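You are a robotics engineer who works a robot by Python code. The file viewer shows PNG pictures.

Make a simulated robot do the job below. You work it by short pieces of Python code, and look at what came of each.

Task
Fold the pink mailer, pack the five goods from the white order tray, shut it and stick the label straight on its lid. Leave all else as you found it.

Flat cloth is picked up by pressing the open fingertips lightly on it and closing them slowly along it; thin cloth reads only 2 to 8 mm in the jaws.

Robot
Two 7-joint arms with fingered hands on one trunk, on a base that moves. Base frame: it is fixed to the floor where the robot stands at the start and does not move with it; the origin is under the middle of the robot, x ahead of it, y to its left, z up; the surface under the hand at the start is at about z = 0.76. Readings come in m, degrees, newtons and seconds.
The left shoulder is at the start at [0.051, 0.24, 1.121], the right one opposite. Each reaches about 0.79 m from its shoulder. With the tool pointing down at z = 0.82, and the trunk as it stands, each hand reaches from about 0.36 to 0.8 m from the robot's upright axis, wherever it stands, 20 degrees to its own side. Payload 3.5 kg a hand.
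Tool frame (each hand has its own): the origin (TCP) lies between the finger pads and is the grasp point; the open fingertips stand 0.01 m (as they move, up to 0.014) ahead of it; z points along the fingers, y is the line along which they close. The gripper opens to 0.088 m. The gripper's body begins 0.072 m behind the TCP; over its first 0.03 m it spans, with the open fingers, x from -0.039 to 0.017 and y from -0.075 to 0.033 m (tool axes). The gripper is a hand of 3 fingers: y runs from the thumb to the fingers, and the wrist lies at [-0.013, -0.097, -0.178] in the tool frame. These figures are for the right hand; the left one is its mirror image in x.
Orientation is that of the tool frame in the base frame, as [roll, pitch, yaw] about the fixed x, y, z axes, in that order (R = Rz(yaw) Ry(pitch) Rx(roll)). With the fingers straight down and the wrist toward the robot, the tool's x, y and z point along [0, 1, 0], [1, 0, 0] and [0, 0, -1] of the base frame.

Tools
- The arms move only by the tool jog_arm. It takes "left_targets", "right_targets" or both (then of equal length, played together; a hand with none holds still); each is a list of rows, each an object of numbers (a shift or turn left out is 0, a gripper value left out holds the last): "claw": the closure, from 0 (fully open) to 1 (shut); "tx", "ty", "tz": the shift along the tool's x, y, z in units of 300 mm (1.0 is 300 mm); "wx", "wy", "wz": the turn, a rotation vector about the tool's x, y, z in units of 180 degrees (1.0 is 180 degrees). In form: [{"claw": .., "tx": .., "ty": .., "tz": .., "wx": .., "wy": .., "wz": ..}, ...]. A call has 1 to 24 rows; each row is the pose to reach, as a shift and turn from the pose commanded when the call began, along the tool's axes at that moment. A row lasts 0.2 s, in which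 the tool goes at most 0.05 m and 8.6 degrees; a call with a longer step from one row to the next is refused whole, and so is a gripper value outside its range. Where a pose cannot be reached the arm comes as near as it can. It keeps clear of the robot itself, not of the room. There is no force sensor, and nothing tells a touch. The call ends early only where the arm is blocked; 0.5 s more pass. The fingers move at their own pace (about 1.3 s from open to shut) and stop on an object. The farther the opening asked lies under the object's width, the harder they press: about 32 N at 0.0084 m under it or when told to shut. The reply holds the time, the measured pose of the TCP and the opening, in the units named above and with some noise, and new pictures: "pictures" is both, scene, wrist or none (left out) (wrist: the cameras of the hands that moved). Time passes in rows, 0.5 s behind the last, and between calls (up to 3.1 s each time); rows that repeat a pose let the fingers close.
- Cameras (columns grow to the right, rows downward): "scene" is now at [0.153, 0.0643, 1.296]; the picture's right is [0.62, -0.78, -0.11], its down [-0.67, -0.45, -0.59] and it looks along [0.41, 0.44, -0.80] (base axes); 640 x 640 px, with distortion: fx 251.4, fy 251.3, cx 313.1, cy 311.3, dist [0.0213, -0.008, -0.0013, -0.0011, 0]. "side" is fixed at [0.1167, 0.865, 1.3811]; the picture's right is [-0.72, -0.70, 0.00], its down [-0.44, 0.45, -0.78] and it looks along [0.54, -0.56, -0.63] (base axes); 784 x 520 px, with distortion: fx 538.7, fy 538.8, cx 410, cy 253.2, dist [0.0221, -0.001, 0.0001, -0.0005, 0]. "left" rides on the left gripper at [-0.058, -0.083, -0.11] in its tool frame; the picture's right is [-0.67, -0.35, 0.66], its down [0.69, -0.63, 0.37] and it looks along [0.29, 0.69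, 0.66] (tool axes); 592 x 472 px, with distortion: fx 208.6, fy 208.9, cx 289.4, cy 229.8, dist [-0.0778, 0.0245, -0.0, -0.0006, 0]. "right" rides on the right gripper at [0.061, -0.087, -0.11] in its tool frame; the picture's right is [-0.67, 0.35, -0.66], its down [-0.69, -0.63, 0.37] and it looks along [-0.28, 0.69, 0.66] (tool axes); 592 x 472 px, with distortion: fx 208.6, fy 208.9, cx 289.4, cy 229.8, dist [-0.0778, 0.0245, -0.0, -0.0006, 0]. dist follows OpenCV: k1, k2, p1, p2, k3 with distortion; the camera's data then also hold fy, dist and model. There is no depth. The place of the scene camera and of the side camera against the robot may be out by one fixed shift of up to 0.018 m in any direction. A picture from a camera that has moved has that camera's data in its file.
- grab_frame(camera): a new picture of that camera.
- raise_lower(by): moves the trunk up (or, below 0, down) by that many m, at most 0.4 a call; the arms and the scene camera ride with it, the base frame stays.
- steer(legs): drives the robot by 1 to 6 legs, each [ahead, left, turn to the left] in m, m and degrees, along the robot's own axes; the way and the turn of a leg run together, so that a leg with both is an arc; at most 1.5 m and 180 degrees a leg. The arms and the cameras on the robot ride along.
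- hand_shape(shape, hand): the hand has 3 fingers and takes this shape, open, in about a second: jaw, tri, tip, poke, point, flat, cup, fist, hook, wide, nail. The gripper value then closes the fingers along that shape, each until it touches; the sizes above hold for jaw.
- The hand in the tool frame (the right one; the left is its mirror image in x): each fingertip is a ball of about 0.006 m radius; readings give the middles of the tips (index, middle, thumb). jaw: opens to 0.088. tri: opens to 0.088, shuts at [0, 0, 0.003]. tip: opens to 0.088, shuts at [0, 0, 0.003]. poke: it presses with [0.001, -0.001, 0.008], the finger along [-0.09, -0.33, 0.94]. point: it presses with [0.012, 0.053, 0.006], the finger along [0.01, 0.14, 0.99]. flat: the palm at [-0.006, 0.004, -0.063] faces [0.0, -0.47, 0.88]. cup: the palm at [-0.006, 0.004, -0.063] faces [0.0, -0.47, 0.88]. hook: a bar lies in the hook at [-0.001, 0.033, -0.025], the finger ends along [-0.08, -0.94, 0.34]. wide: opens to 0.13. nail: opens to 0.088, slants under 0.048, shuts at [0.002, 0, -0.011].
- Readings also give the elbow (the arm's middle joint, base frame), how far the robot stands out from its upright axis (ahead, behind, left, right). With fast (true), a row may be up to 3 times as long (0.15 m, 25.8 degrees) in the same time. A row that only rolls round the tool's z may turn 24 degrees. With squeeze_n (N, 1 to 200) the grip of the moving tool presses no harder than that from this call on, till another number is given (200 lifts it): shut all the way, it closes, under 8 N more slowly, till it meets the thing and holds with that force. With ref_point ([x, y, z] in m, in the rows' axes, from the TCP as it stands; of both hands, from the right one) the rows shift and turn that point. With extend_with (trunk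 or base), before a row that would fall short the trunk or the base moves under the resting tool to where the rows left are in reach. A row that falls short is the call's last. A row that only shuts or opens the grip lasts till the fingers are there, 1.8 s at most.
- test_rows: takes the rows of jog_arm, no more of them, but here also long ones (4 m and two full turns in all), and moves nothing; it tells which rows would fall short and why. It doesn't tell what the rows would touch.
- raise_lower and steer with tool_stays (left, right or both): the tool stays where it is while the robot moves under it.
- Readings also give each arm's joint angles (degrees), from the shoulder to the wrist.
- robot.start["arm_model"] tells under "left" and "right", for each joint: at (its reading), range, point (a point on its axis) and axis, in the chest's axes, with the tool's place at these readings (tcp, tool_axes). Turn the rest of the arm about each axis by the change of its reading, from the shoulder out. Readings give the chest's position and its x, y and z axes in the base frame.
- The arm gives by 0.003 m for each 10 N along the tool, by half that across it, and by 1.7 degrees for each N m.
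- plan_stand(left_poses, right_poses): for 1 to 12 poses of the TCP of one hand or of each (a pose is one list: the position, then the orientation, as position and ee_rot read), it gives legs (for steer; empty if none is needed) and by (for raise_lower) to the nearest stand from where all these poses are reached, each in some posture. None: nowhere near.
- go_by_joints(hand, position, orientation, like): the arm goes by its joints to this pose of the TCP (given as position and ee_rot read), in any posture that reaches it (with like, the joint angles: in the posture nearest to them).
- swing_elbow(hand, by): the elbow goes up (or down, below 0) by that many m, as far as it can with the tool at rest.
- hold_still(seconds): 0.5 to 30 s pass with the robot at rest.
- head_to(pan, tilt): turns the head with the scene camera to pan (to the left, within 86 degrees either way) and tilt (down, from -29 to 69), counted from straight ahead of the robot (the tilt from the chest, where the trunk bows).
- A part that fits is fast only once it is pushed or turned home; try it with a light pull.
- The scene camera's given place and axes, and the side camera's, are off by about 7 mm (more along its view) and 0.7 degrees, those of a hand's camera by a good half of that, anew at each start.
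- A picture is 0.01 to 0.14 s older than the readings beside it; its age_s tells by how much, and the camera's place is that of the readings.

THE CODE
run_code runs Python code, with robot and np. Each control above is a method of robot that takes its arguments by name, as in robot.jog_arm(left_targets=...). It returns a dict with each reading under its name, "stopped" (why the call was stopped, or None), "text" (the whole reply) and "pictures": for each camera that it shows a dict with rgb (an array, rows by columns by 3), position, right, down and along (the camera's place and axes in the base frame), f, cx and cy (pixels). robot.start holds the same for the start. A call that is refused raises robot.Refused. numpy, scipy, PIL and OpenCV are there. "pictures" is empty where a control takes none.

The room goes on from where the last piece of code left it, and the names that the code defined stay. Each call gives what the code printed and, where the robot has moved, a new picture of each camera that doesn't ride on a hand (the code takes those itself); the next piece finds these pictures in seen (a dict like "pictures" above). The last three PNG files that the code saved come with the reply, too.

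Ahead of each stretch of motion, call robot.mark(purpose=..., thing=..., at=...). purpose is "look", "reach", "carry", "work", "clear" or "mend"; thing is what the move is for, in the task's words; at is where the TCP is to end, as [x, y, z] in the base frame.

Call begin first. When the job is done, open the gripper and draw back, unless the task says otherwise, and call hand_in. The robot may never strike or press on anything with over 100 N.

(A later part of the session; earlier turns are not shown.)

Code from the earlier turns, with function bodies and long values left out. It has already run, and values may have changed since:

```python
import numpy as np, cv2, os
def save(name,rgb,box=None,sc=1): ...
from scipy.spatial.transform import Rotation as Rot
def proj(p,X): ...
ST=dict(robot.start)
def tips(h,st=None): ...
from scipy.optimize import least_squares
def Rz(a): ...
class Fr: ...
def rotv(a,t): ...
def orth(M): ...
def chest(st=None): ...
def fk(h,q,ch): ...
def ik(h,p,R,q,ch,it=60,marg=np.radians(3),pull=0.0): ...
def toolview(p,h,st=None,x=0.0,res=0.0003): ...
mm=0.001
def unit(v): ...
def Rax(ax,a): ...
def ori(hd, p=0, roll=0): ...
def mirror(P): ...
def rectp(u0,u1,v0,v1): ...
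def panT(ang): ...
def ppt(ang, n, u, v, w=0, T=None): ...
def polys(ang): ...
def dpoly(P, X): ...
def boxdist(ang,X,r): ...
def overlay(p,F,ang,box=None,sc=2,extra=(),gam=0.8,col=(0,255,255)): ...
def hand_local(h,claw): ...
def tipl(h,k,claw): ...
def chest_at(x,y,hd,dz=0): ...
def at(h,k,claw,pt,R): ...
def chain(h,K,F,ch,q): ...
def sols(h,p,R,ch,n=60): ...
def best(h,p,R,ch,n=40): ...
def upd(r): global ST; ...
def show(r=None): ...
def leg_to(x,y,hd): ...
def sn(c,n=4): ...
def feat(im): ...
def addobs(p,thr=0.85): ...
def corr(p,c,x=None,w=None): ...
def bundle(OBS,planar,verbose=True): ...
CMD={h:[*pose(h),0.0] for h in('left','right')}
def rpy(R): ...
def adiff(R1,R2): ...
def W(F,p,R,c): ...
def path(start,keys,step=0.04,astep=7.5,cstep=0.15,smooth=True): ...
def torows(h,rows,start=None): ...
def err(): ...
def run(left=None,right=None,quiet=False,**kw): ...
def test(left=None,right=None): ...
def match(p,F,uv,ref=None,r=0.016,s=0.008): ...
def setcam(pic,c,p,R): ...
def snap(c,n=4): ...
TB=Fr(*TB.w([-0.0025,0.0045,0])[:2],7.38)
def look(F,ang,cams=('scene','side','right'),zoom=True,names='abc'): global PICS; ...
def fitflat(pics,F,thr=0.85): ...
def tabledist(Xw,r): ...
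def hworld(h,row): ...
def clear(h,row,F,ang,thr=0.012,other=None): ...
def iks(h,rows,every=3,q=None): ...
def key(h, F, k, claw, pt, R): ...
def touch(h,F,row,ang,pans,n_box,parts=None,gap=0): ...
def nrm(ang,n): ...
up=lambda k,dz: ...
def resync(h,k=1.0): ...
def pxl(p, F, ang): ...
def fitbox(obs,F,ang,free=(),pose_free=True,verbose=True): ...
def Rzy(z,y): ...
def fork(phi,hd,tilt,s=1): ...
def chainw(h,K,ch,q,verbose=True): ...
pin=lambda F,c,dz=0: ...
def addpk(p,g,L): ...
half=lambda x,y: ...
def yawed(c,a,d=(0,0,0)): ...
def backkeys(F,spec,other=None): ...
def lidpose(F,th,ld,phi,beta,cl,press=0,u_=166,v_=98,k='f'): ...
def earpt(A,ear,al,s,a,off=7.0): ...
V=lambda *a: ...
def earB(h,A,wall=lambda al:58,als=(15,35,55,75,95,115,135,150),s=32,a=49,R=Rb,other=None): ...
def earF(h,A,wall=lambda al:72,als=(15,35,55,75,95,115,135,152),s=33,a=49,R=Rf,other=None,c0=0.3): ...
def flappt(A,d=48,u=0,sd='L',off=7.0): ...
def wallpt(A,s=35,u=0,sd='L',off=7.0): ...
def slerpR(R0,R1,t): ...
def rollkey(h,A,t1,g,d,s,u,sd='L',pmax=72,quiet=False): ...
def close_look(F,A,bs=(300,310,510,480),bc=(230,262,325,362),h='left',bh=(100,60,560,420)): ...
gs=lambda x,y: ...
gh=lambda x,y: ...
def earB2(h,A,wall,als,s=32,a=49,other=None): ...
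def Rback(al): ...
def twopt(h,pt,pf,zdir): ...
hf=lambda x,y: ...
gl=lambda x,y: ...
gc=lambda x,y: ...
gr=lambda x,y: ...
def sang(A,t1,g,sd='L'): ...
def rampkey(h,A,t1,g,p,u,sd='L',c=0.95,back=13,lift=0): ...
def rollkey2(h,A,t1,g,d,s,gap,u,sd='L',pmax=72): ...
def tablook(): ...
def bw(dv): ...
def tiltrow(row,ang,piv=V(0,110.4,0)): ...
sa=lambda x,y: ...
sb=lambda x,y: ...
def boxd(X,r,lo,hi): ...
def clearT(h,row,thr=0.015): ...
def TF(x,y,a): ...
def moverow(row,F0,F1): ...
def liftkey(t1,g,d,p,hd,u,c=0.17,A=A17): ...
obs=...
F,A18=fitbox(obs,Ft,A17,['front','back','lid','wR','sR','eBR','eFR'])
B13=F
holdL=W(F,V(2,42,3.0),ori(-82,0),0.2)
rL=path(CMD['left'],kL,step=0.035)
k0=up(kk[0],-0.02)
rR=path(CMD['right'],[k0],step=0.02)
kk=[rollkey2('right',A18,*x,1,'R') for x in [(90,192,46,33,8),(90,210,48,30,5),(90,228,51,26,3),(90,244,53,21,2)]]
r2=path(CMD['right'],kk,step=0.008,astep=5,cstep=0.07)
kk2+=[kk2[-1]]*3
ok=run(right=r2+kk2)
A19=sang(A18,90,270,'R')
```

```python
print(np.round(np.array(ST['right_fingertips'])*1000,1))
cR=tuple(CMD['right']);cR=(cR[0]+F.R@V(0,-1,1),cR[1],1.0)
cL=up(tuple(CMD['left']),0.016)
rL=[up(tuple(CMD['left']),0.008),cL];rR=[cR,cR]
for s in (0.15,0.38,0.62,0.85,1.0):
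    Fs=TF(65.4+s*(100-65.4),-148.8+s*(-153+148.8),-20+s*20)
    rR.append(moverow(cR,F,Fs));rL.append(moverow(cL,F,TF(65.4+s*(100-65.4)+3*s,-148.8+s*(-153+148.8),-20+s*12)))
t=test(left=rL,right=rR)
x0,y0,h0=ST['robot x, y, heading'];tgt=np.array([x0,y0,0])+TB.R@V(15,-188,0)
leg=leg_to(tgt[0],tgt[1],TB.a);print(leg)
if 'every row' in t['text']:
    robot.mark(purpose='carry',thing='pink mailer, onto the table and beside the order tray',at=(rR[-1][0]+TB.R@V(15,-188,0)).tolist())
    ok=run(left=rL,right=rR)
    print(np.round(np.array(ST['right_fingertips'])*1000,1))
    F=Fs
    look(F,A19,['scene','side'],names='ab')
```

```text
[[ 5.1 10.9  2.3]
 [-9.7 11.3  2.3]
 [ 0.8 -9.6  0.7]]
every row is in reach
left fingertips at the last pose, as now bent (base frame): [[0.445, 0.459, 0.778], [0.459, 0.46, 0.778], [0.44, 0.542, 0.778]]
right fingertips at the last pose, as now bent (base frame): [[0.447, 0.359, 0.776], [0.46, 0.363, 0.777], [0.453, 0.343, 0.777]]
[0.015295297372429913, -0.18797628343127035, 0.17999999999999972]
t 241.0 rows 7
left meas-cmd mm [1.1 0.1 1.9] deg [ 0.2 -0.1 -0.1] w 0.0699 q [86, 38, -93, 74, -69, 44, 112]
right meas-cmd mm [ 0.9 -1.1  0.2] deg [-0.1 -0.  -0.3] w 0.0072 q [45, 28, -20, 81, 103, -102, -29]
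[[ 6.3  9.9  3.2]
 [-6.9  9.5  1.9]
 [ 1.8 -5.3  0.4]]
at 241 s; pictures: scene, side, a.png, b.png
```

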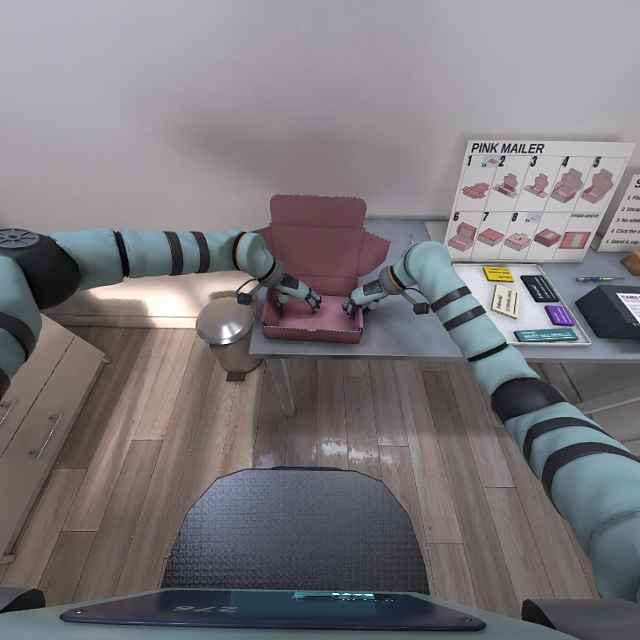

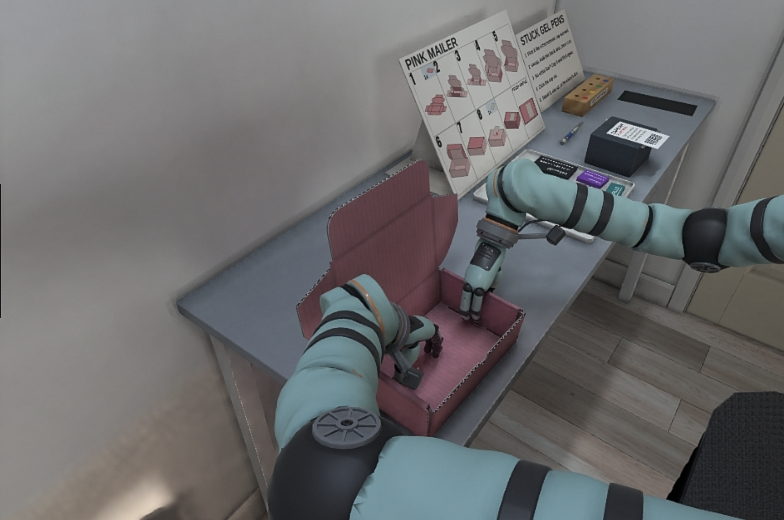

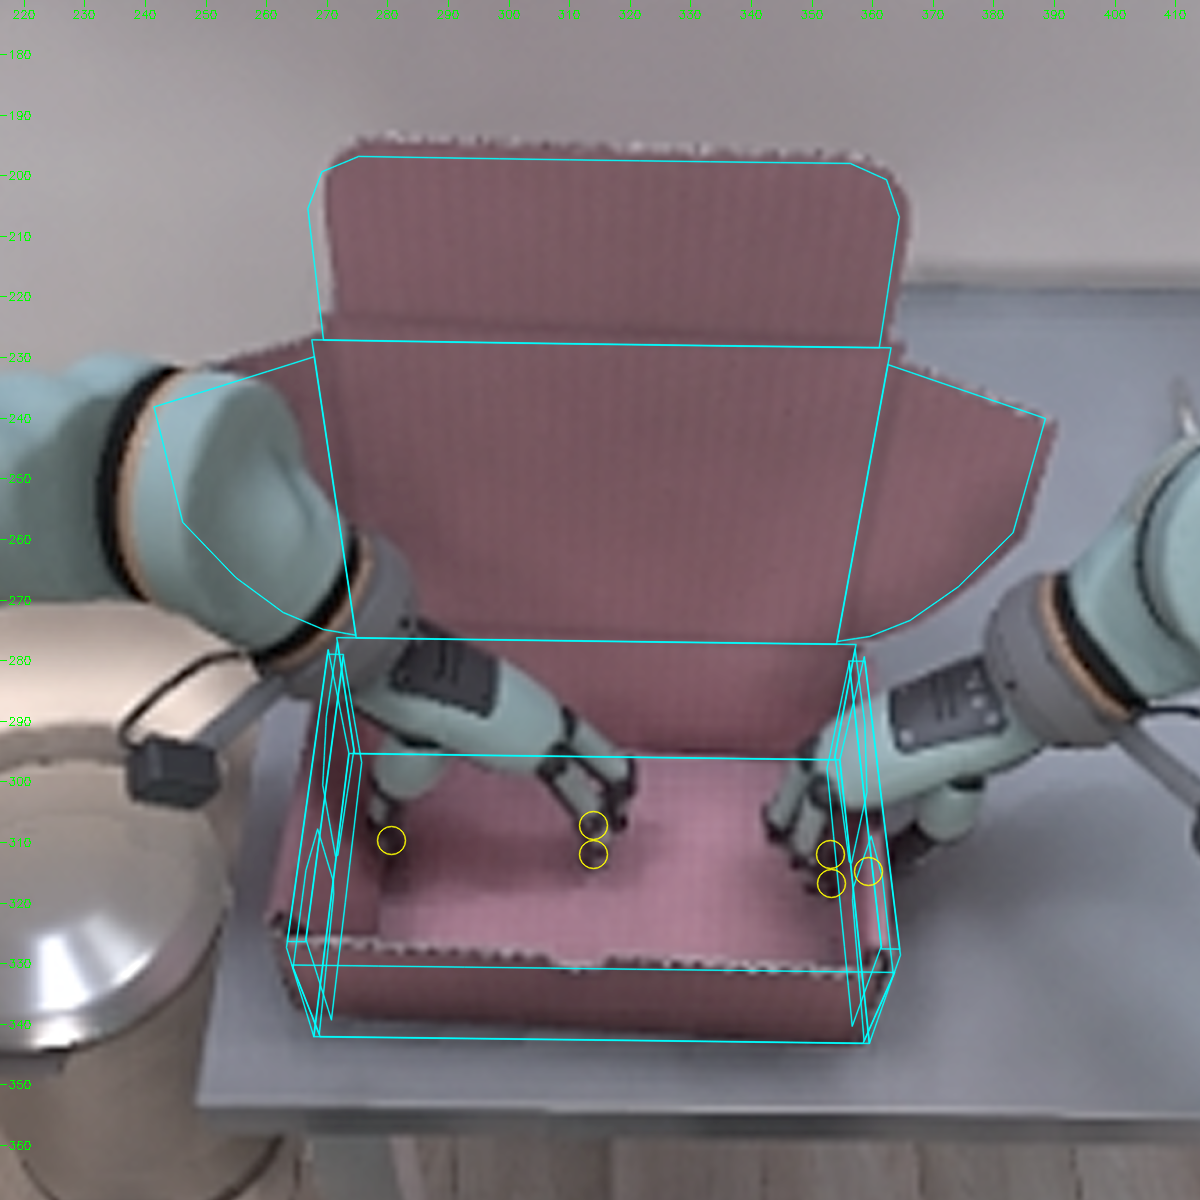

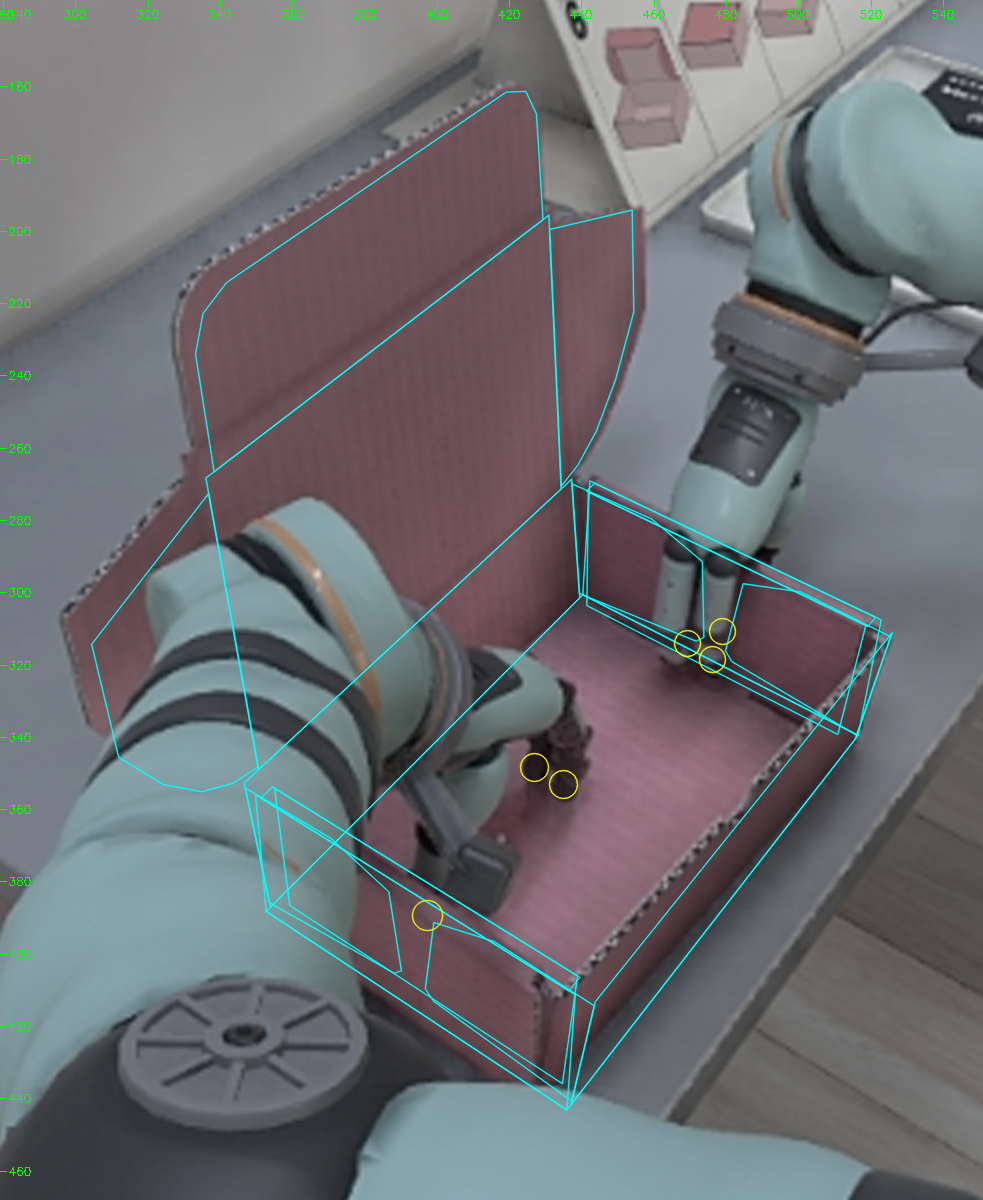

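```python
p=sn('scene',10);PICS['scene']=p;save('a.png',overlay(p,F,None,(252,270,312,348),15,[]))
p=sn('left',8);PICS['left']=p;save('b.png',overlay(p,F,A19,(200,130,592,472),3,[]))
p=sn('right',8);PICS['right']=p;save('c.png',overlay(p,F,None,(130,60,400,280),4.4,[]))
print(np.round(F.l(tips('left'))*1000,1),np.round(F.l(tips('right'))*1000,1))
```

```text
[[ 6.6  0.1 17.3]
 [20.6  0.2 18. ]
 [11.4 83.9 18.5]] [[-4.500e+00 -9.810e+01  1.480e+01]
 [ 8.700e+00 -9.870e+01  1.610e+01]
 [-1.000e-01 -1.135e+02  1.710e+01]]
at 241 s; pictures: a.png, b.png, c.png
```

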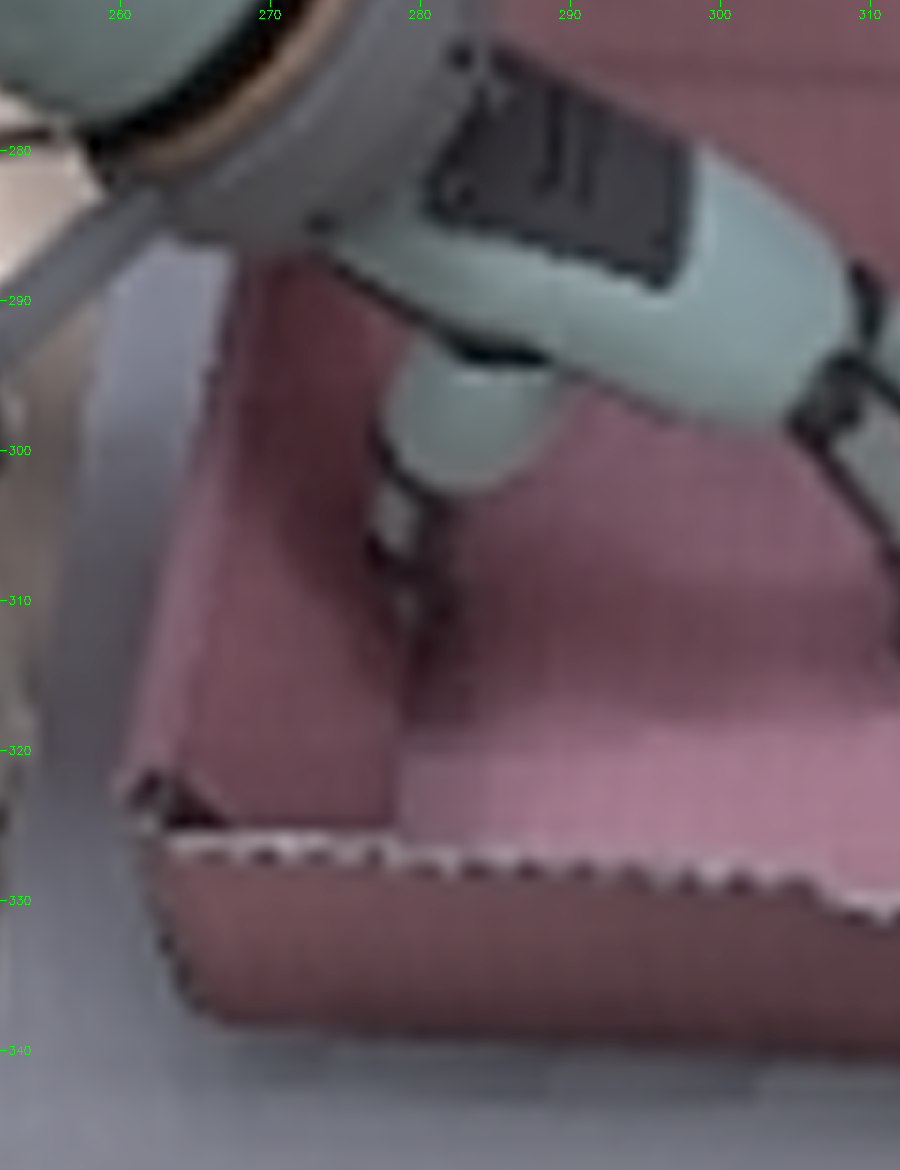

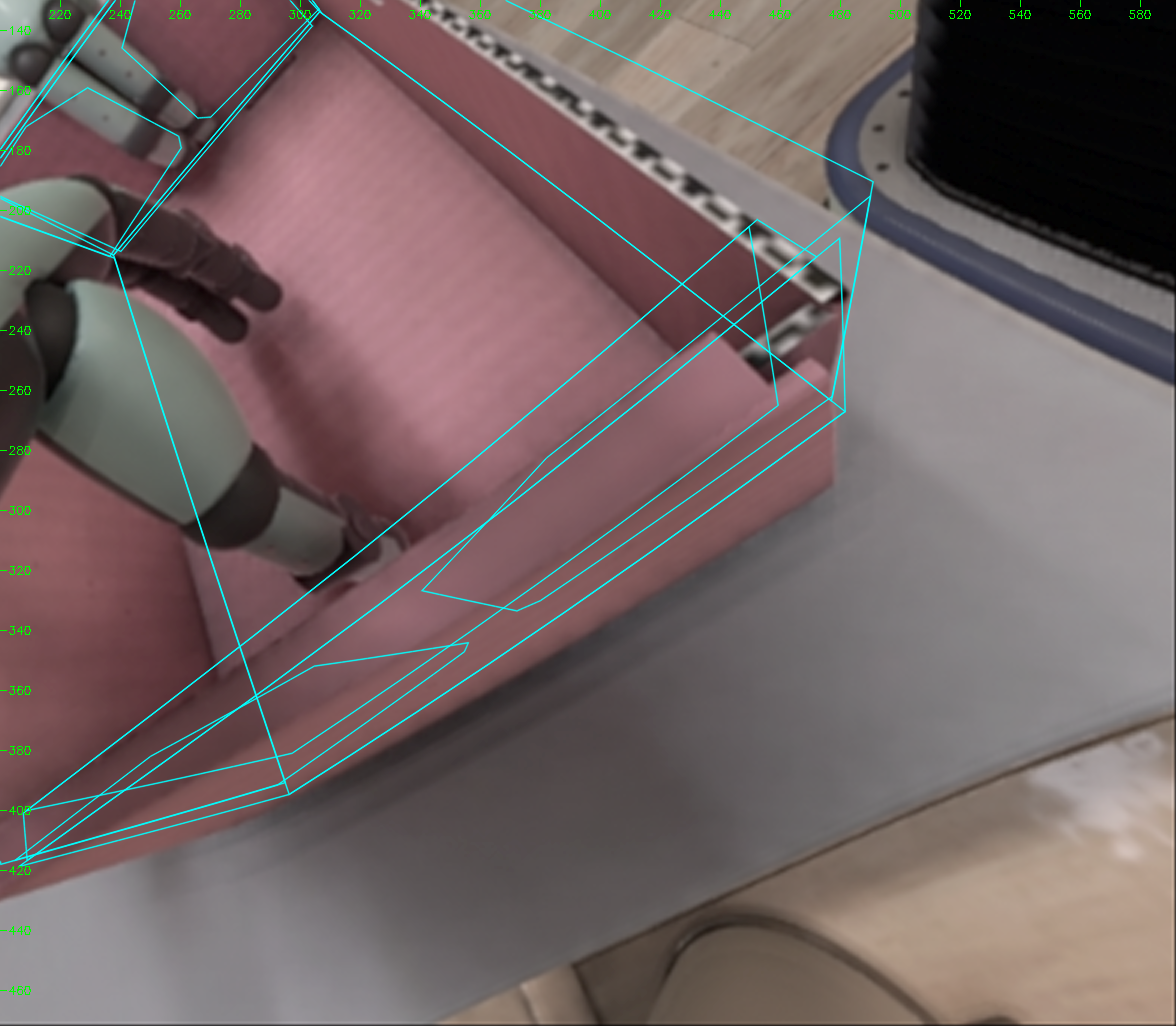

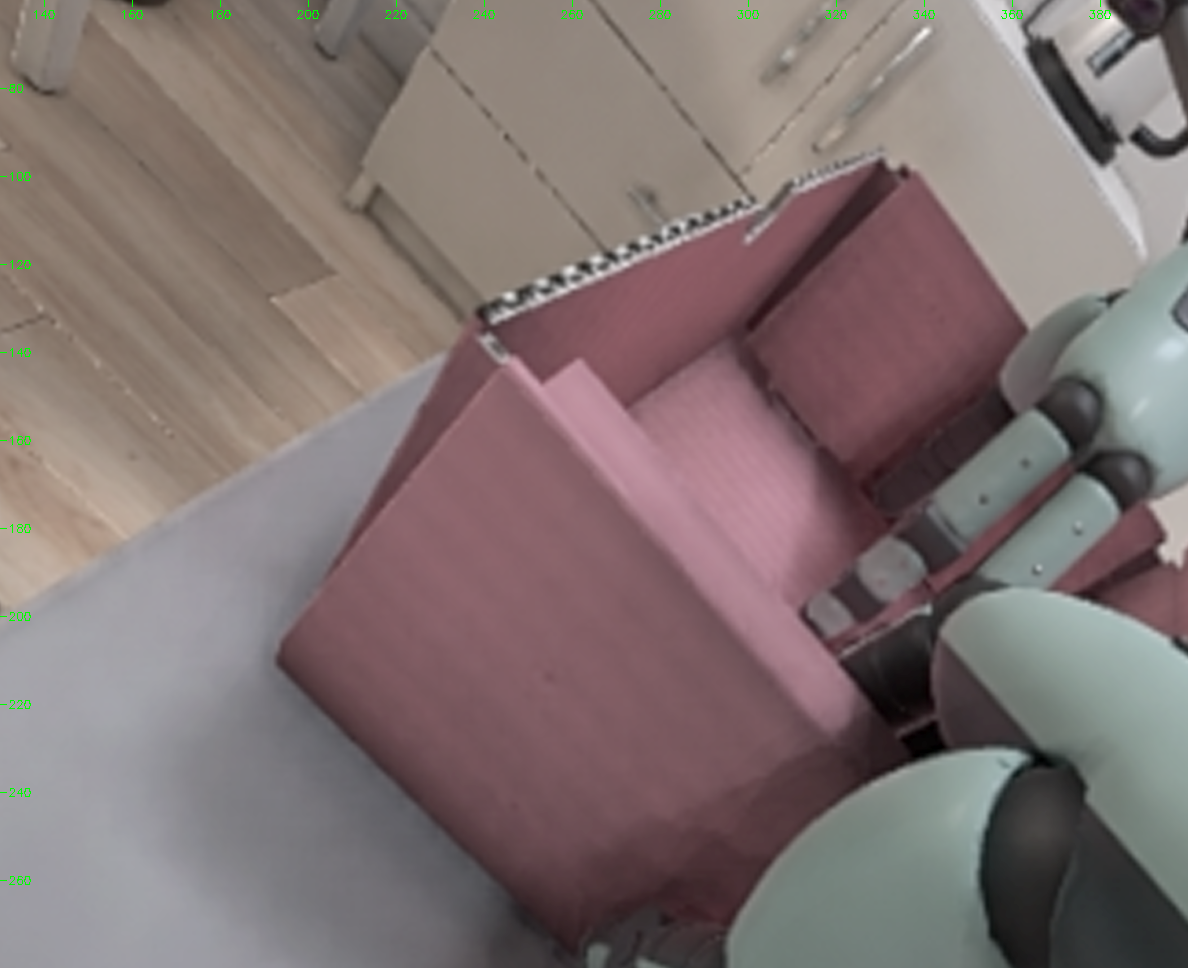

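```python
pS=obs[0][0];pL=obs[-1][0]
im1=overlay(pS,B13,None,(250,280,300,345),12,[]);im2=overlay(pS,B13,A18,(250,280,300,345),12,[])
save('a.png',np.hstack([im1,im2]))
im1=overlay(pL,B13,None,(265,250,470,380),5.5,[]);save('b.png',im1)
```

```text
at 241 s; pictures: a.png, b.png
```

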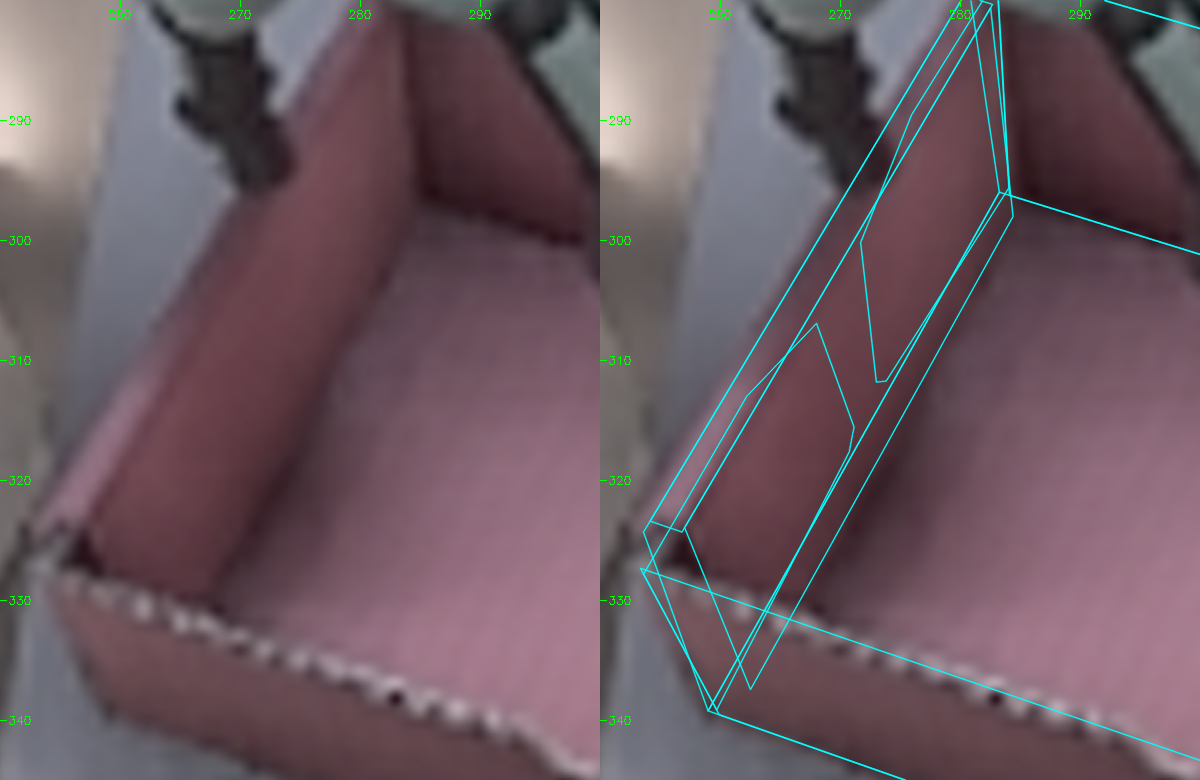

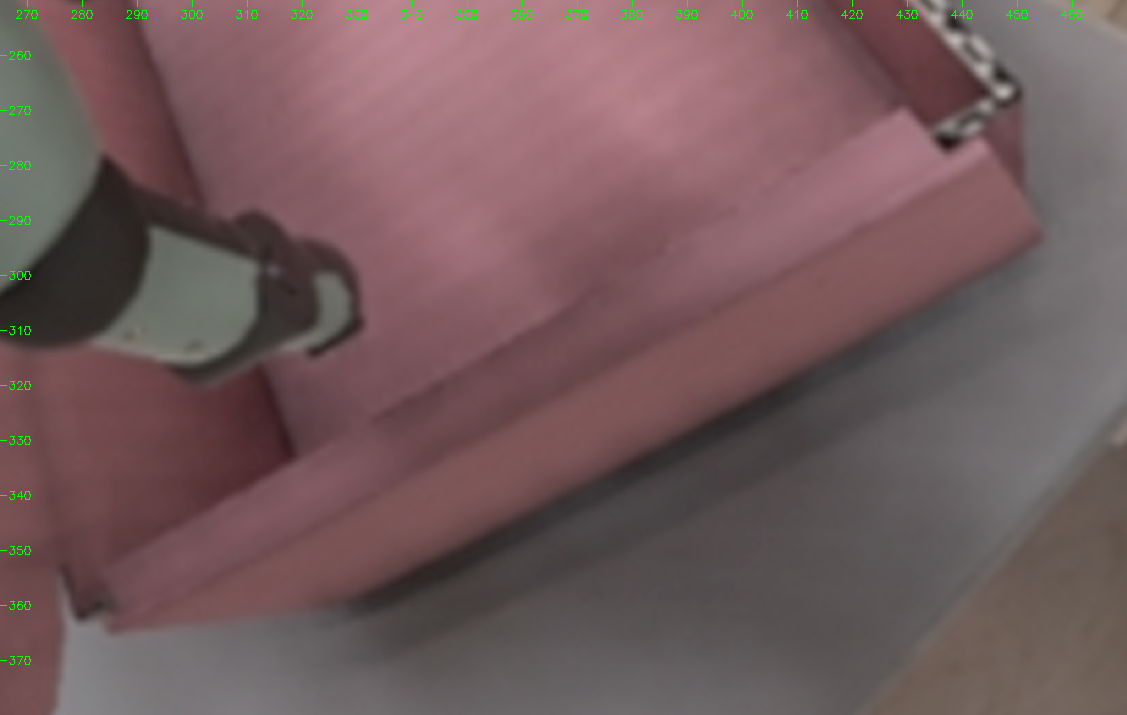

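```python
p=sn('left',16);PICS['left']=p;save('a.png',overlay(p,F,None,(250,115,325,200),13,[],gam=0.6))
p=sn('right',16);PICS['right']=p;save('b.png',overlay(p,F,None,(280,88,370,180),12,[],gam=0.6))
p=sn('side',16);PICS['side']=p;save('c.png',overlay(p,F,None,(430,262,532,345),11,[],gam=0.6))
```

```text
at 241 s; pictures: a.png, b.png, c.png
```

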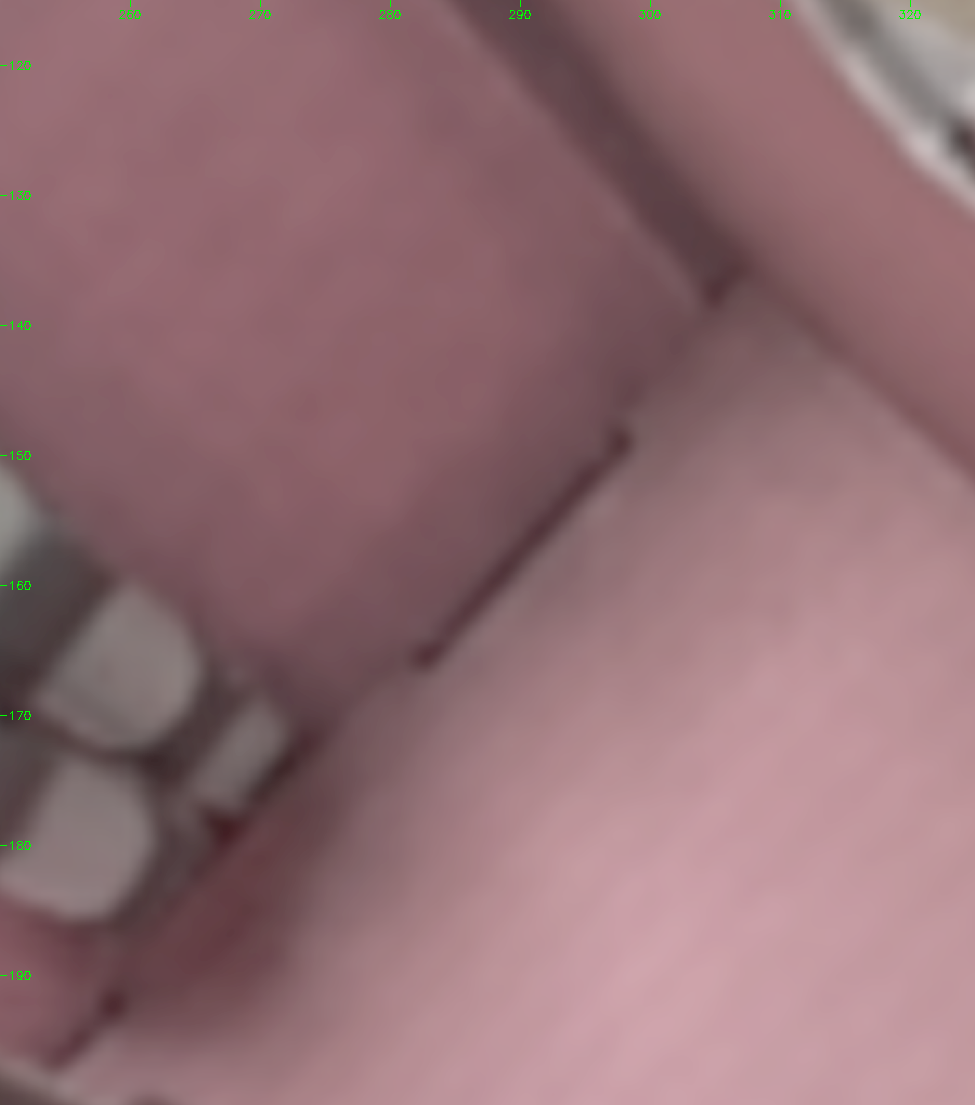

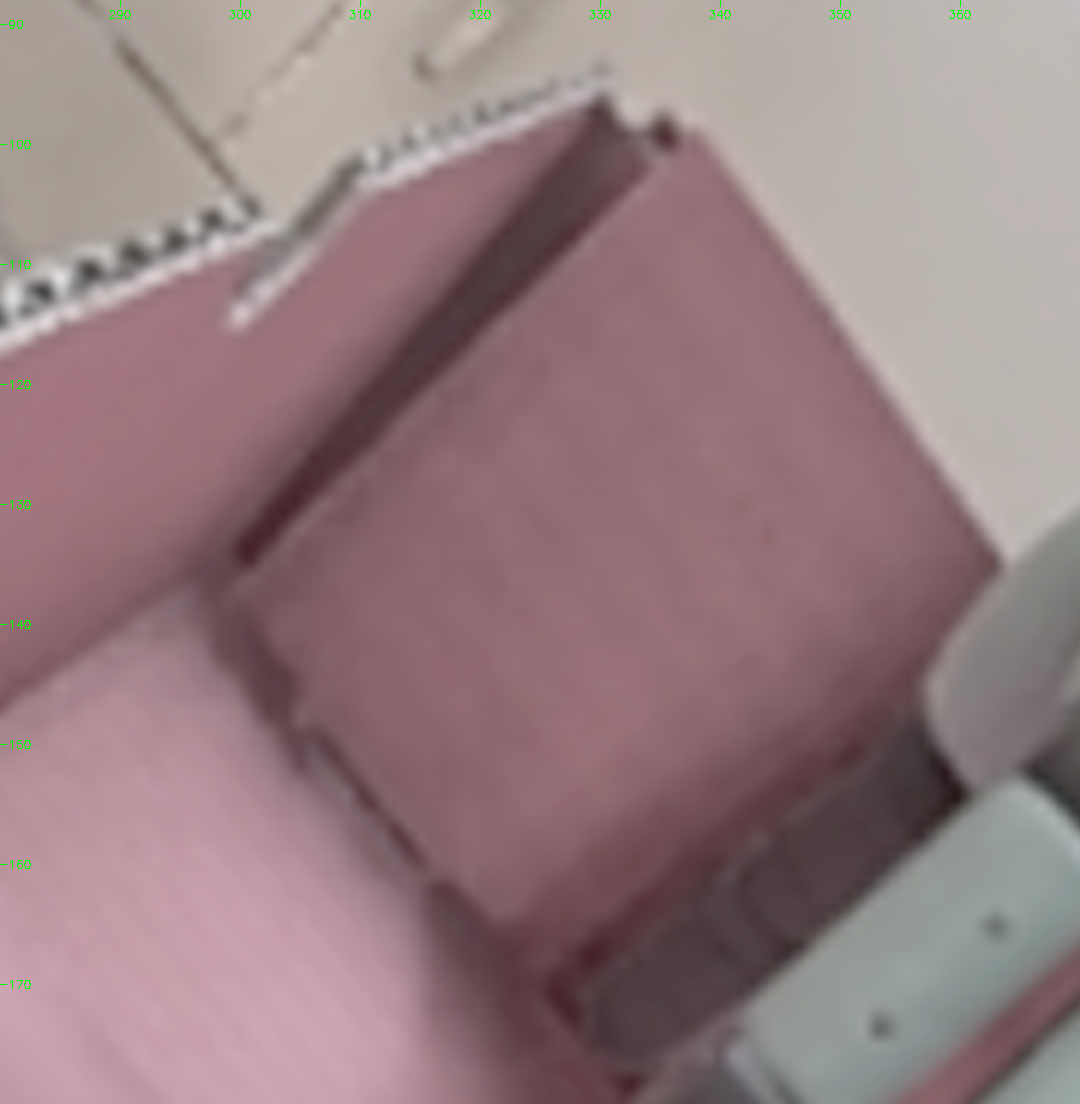

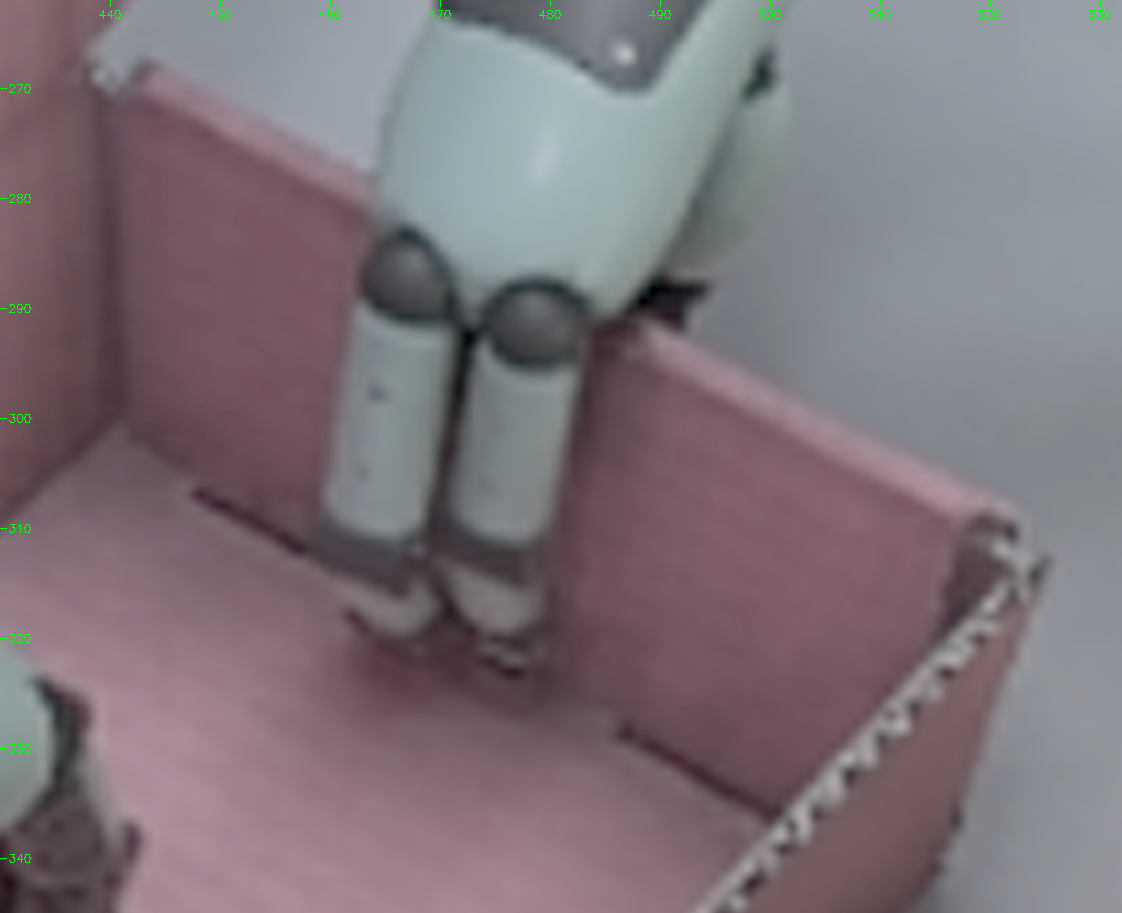

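```python
p=PICS['right'];save('a.png',overlay(p,F,None,(228,122,298,192),16,[],gam=0.8))
g=lambda x,y:np.array([130+x/4.4,60+y/4.4])
save('b.png',overlay(p,F,A19,(180,110,345,285),6.5,[],gam=0.8))
p=PICS['left'];save('c.png',overlay(p,F,None,(235,55,325,150),12,[],gam=0.8))
print(np.round(F.l(PICS['right']['position'])*1000),np.round(F.l(PICS['left']['position'])*1000))
```

```text
[ -55. -194.  130.] [-46. 133. 140.]
at 241 s; pictures: a.png, b.png, c.png
```

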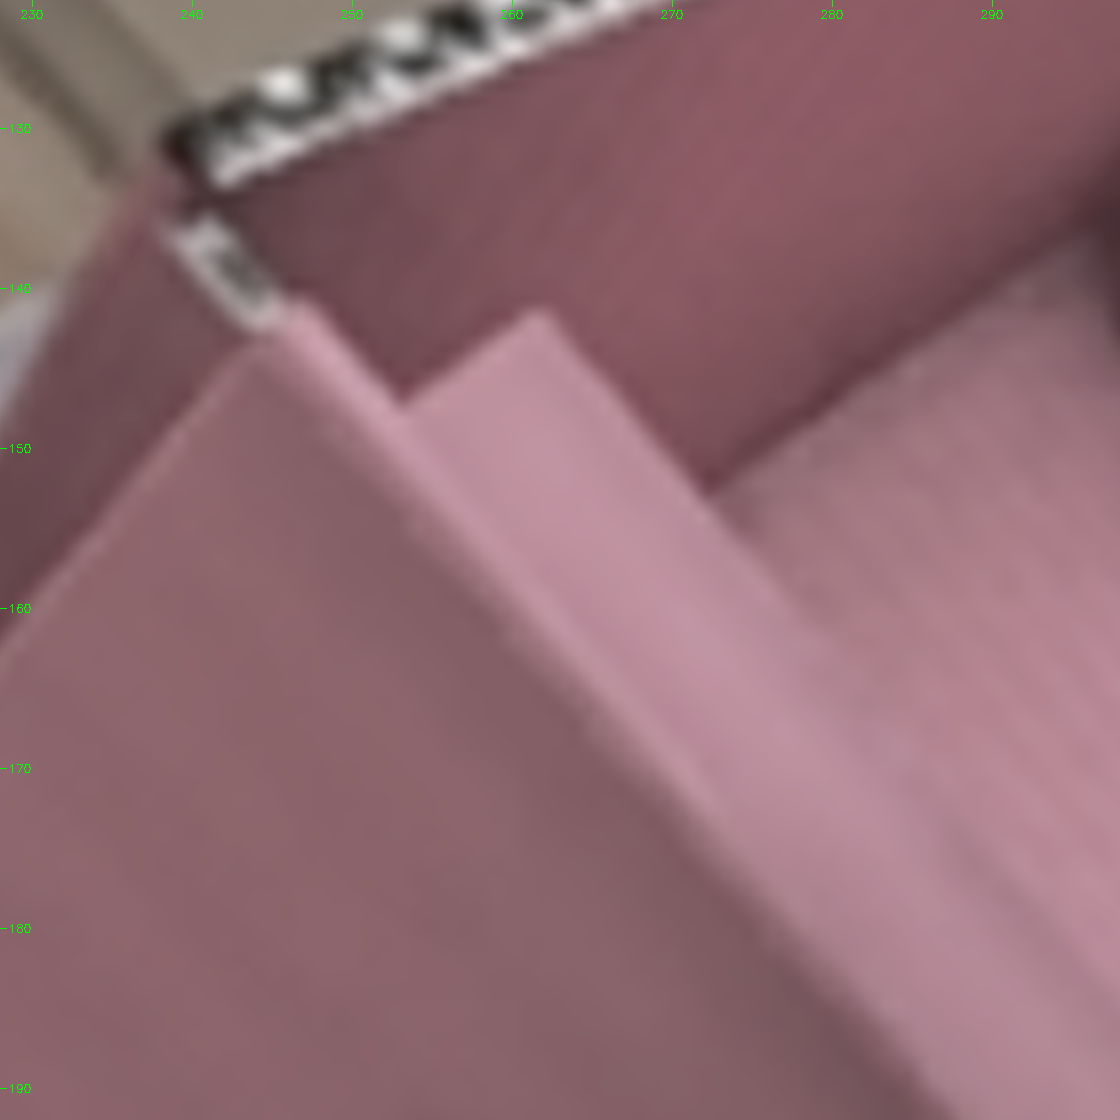

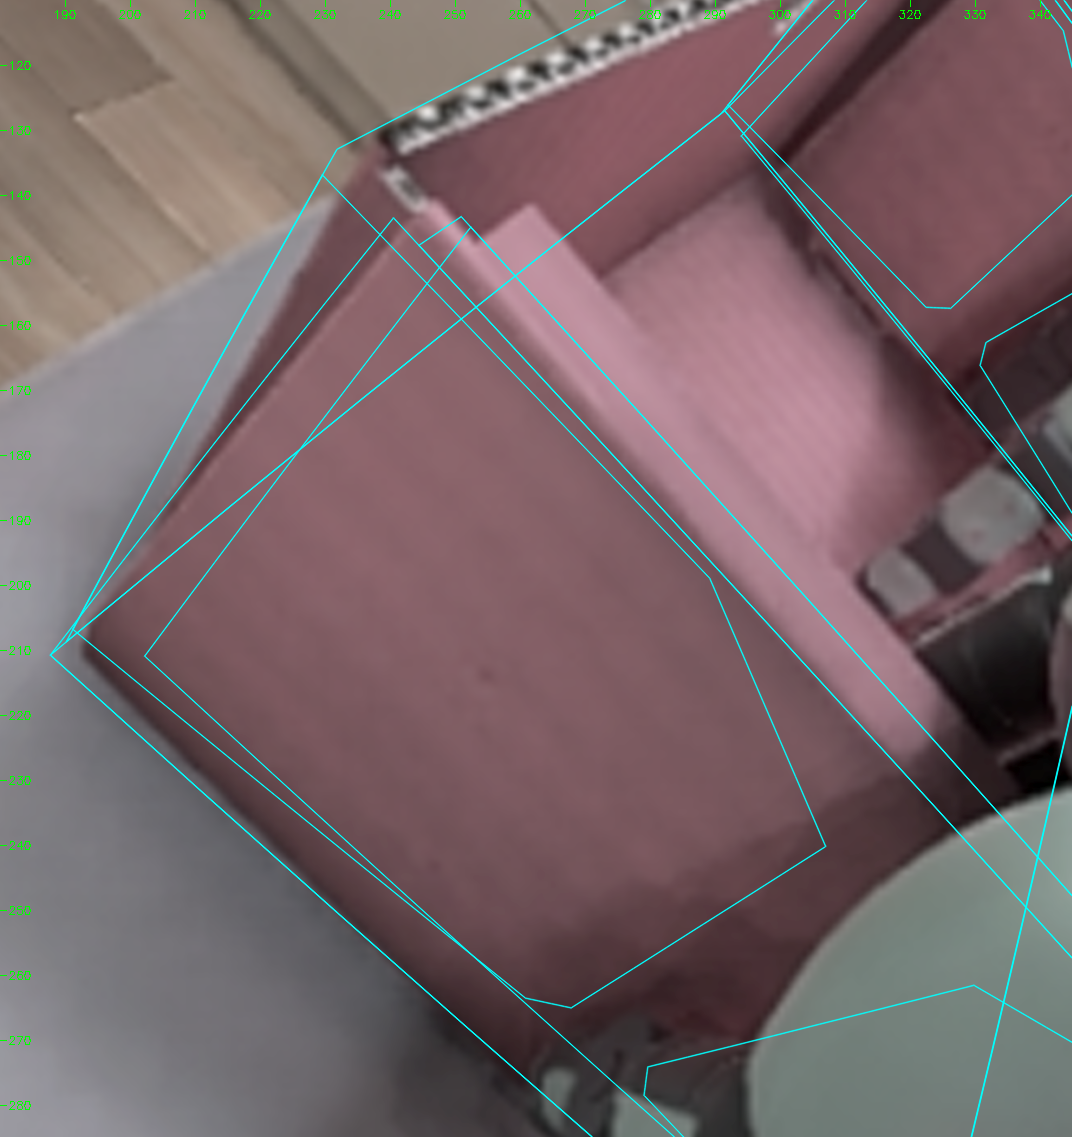

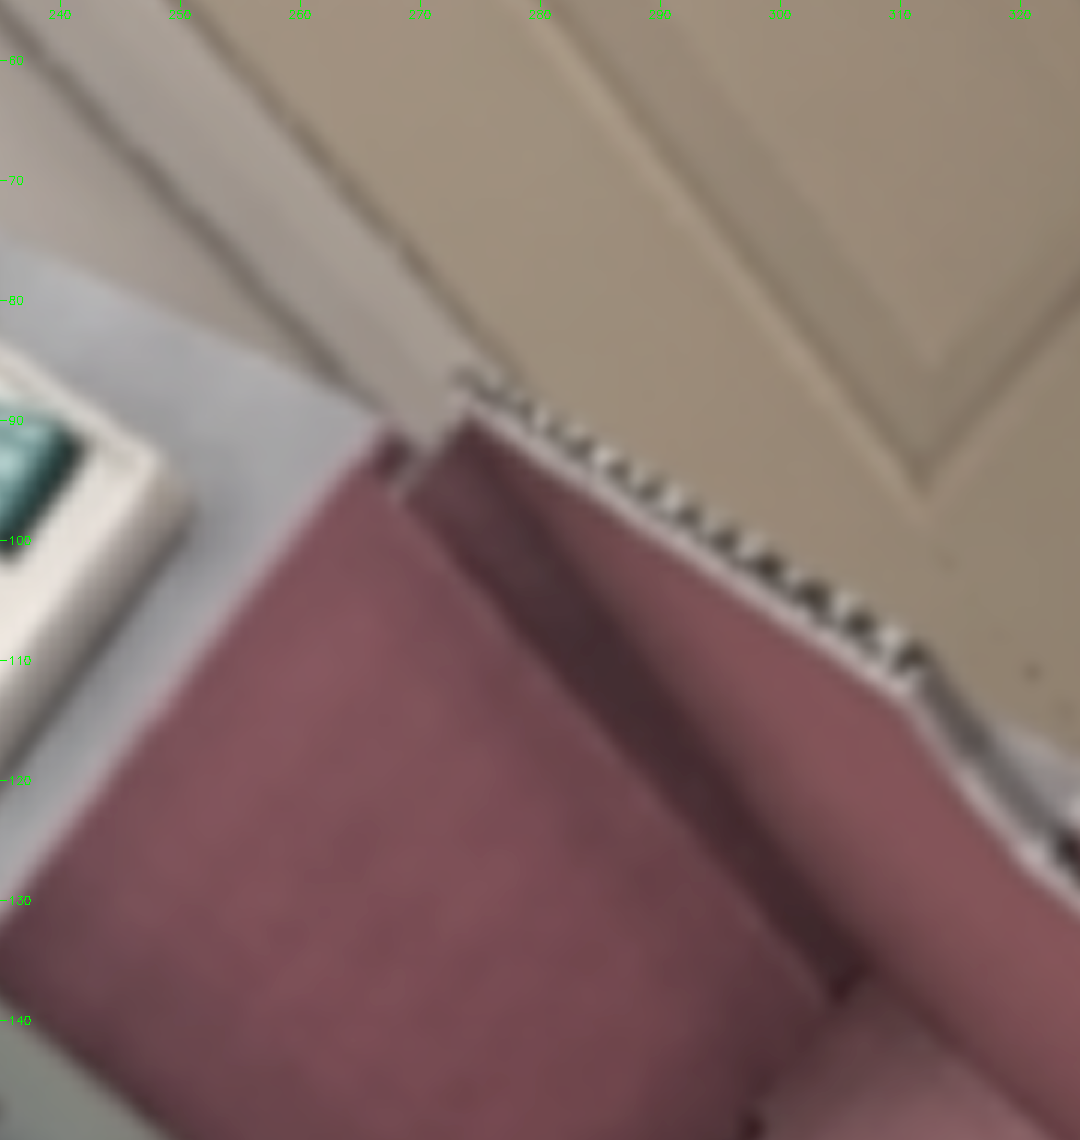

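```python
def fit6(obs,F,ang,free=()):
    free=list(free)
    def unpack(d):
        a=dict(ang);a.update({n:ang.get(n,0)+float(x) for n,x in zip(free,d[6:])})
        return F.o+F.R@d[:3]*mm,F.R@Rot.from_rotvec(np.radians(d[3:6])).as_matrix(),a
    def f(d):
        o,R,a=unpack(d);T=panT(a)
        return np.r_[np.concatenate([proj(p,o+R@ppt(a,n,q[0],q[1],q[2] if len(q)>2 else 0,T))-np.array(uv) for p,uv,n,q in obs]),d*0.005]
    so=least_squares(f,np.zeros(6+len(free)),loss='soft_l1');o,R,a=unpack(so.x)
    print('d',so.x[:6].round(1),{n:round(a[n],1) for n in free},'res',np.abs(so.fun[:2*len(obs)]).reshape(-1,2).max(1).round(1).tolist())
    return o,R,a
g1=pxl(PICS['scene'],F,A19);g2=pxl(PICS['side'],F,A19)
gR=lambda x,y:np.array([130+x/4.4,60+y/4.4]);gL=lambda x,y:np.array([200+x/3,130+y/3])
obs=addpk(PICS['right'],gR,[((277,660),'floor',(-70.5,-109.5,-1)),((505,362),'sR',(-70.5,-178.5)),((480,312),'front',(-138.5,-107)),((882,156),'front',(-138.5,107)),((748,343),'iL',(-64,252)),((915,172),'iL',(-67,185,-1))])
obs+=addpk(PICS['left'],gL,[((834,486),'floor',(-70.5,109.5,-1)),((840,295),'front',(-138.5,107)),((820,370),'sL',(-70.5,178.5)),((315,18),'floor',(-70.5,-106,1))])
obs+=addpk(PICS['scene'],lambda x,y:np.array([252+x/15,270+y/15]),[((190,1018),'floor',(-70.5,109.5,-1)),((140,835),'front',(-138.5,107))])
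obs+=addpk(PICS['scene'],g1,[((868,1035),'floor',(-70.5,-109.5,-1)),((890,972),'front',(-138.5,-107)),((1056,424),'wR',(248,-158.5)),((905,343),'lid',(275.5,-99))])
obs+=addpk(PICS['side'],g2,[((891,633),'front',(-138.5,-107)),((567,482),'back',(138.5,-107)),((643,208),'wR',(248,-158.5)),((62,610),'wL',(248,158.5)),((560,990),'front',(-138.5,107))])
o,R,A20=fit6(obs,F,dict(A19,iL=72,sL=86),['front','back','lid','sL','iL','sR'])
G,A20b=fitbox(obs,F,A20,['front','back','lid','sL','iL','sR'])
print('flap foot',np.round(F.l(o+R@ppt(A20,'iL',10,252,-0.9))*1000,1),'floor edge',np.round(F.l(o+R@V(10,109.5,0))*1000,1))
```

```text
d [ 6.1  3.6  1.   0.6 -0.5 -2.7] {'front': 84.6, 'back': 81.9, 'lid': 2.8, 'sL': 88.3, 'iL': 80.4, 'sR': 88.5} res [2.7, 0.3, 0.4, 3.5, 1.7, 1.4, 3.8, 0.3, 0.3, 4.3, 0.7, 0.3, 3.0, 2.5, 0.6, 1.0, 2.7, 1.8, 1.6, 0.9, 1.5]
pose [ 105.5 -150.4] -2.59 {'front': 84.5, 'back': 82.2, 'lid': 2.7, 'sL': 88.2, 'iL': 86.2, 'sR': 87.8} res [2.7, 0.1, 0.6, 2.8, 1.9, 2.2, 4.2, 0.4, 0.6, 3.7, 1.2, 0.6, 2.4, 2.2, 1.2, 1.8, 2.2, 1.6, 2.3, 3.6, 2.1]
flap foot [20.4 94.   6.7] floor edge [ 21.3 112.5   2.3]
at 241 s; pictures: none, as the robot has not moved
```

```python
c0=tuple(CMD['left'])
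rL=[(c0[0]+F.R@V(*d),c0[1],c0[2]) for d in[(0,6,0),(0.3,12,-0.5),(0.6,17,-1.5),(0.8,21,-3.5),(1,24,-6),(1,24,-7),(1,24,-7)]]
robot.mark(purpose='mend',thing='push the left inner flap of the pink mailer back into its slots',at=rL[-1][0].tolist())
ok=run(left=rL)
print(np.round(F.l(tips('left'))*1000,1),np.round(F.l(tips('right'))*1000,1),np.round(np.array(ST['left_fingertips'])*1000,1))
def tabl():
    p=sn('right',16);PICS['right']=p;save('b.png',overlay(p,F,None,(280,88,370,180),12,[],gam=0.6))
    p=sn('scene',10);PICS['scene']=p;save('a.png',overlay(p,F,None,(252,270,312,348),13,[]))
    p=sn('left',8);PICS['left']=p;save('c.png',overlay(p,F,None,(200,110,592,472),3,[]))
tabl()
```

```text
t 242.8 rows 7
left meas-cmd mm [ 1.  -4.1  2.8] deg [ 0.5 -0.1 -0.2] w 0.0713 q [85, 40, -93, 75, -68, 45, 109]
right meas-cmd mm [-0.8  1.3 -0.6] deg [ 0.3  0.  -0.1] w 0.0072 q [45, 28, -20, 80, 103, -102, -29]
[[  6.9  19.9  11. ]
 [ 20.9  20.   11.7]
 [ 12.2 100.1  12.6]] [[  -4.3  -94.7   14.1]
 [  10.2  -94.3   15. ]
 [  -0.  -109.4   15. ]] [[ -5.3  41.2   3.4]
 [  8.7  41.1   2.8]
 [ -0.2 -39.    2.5]]
at 243 s; pictures: scene, side, b.png, a.png, c.png
```

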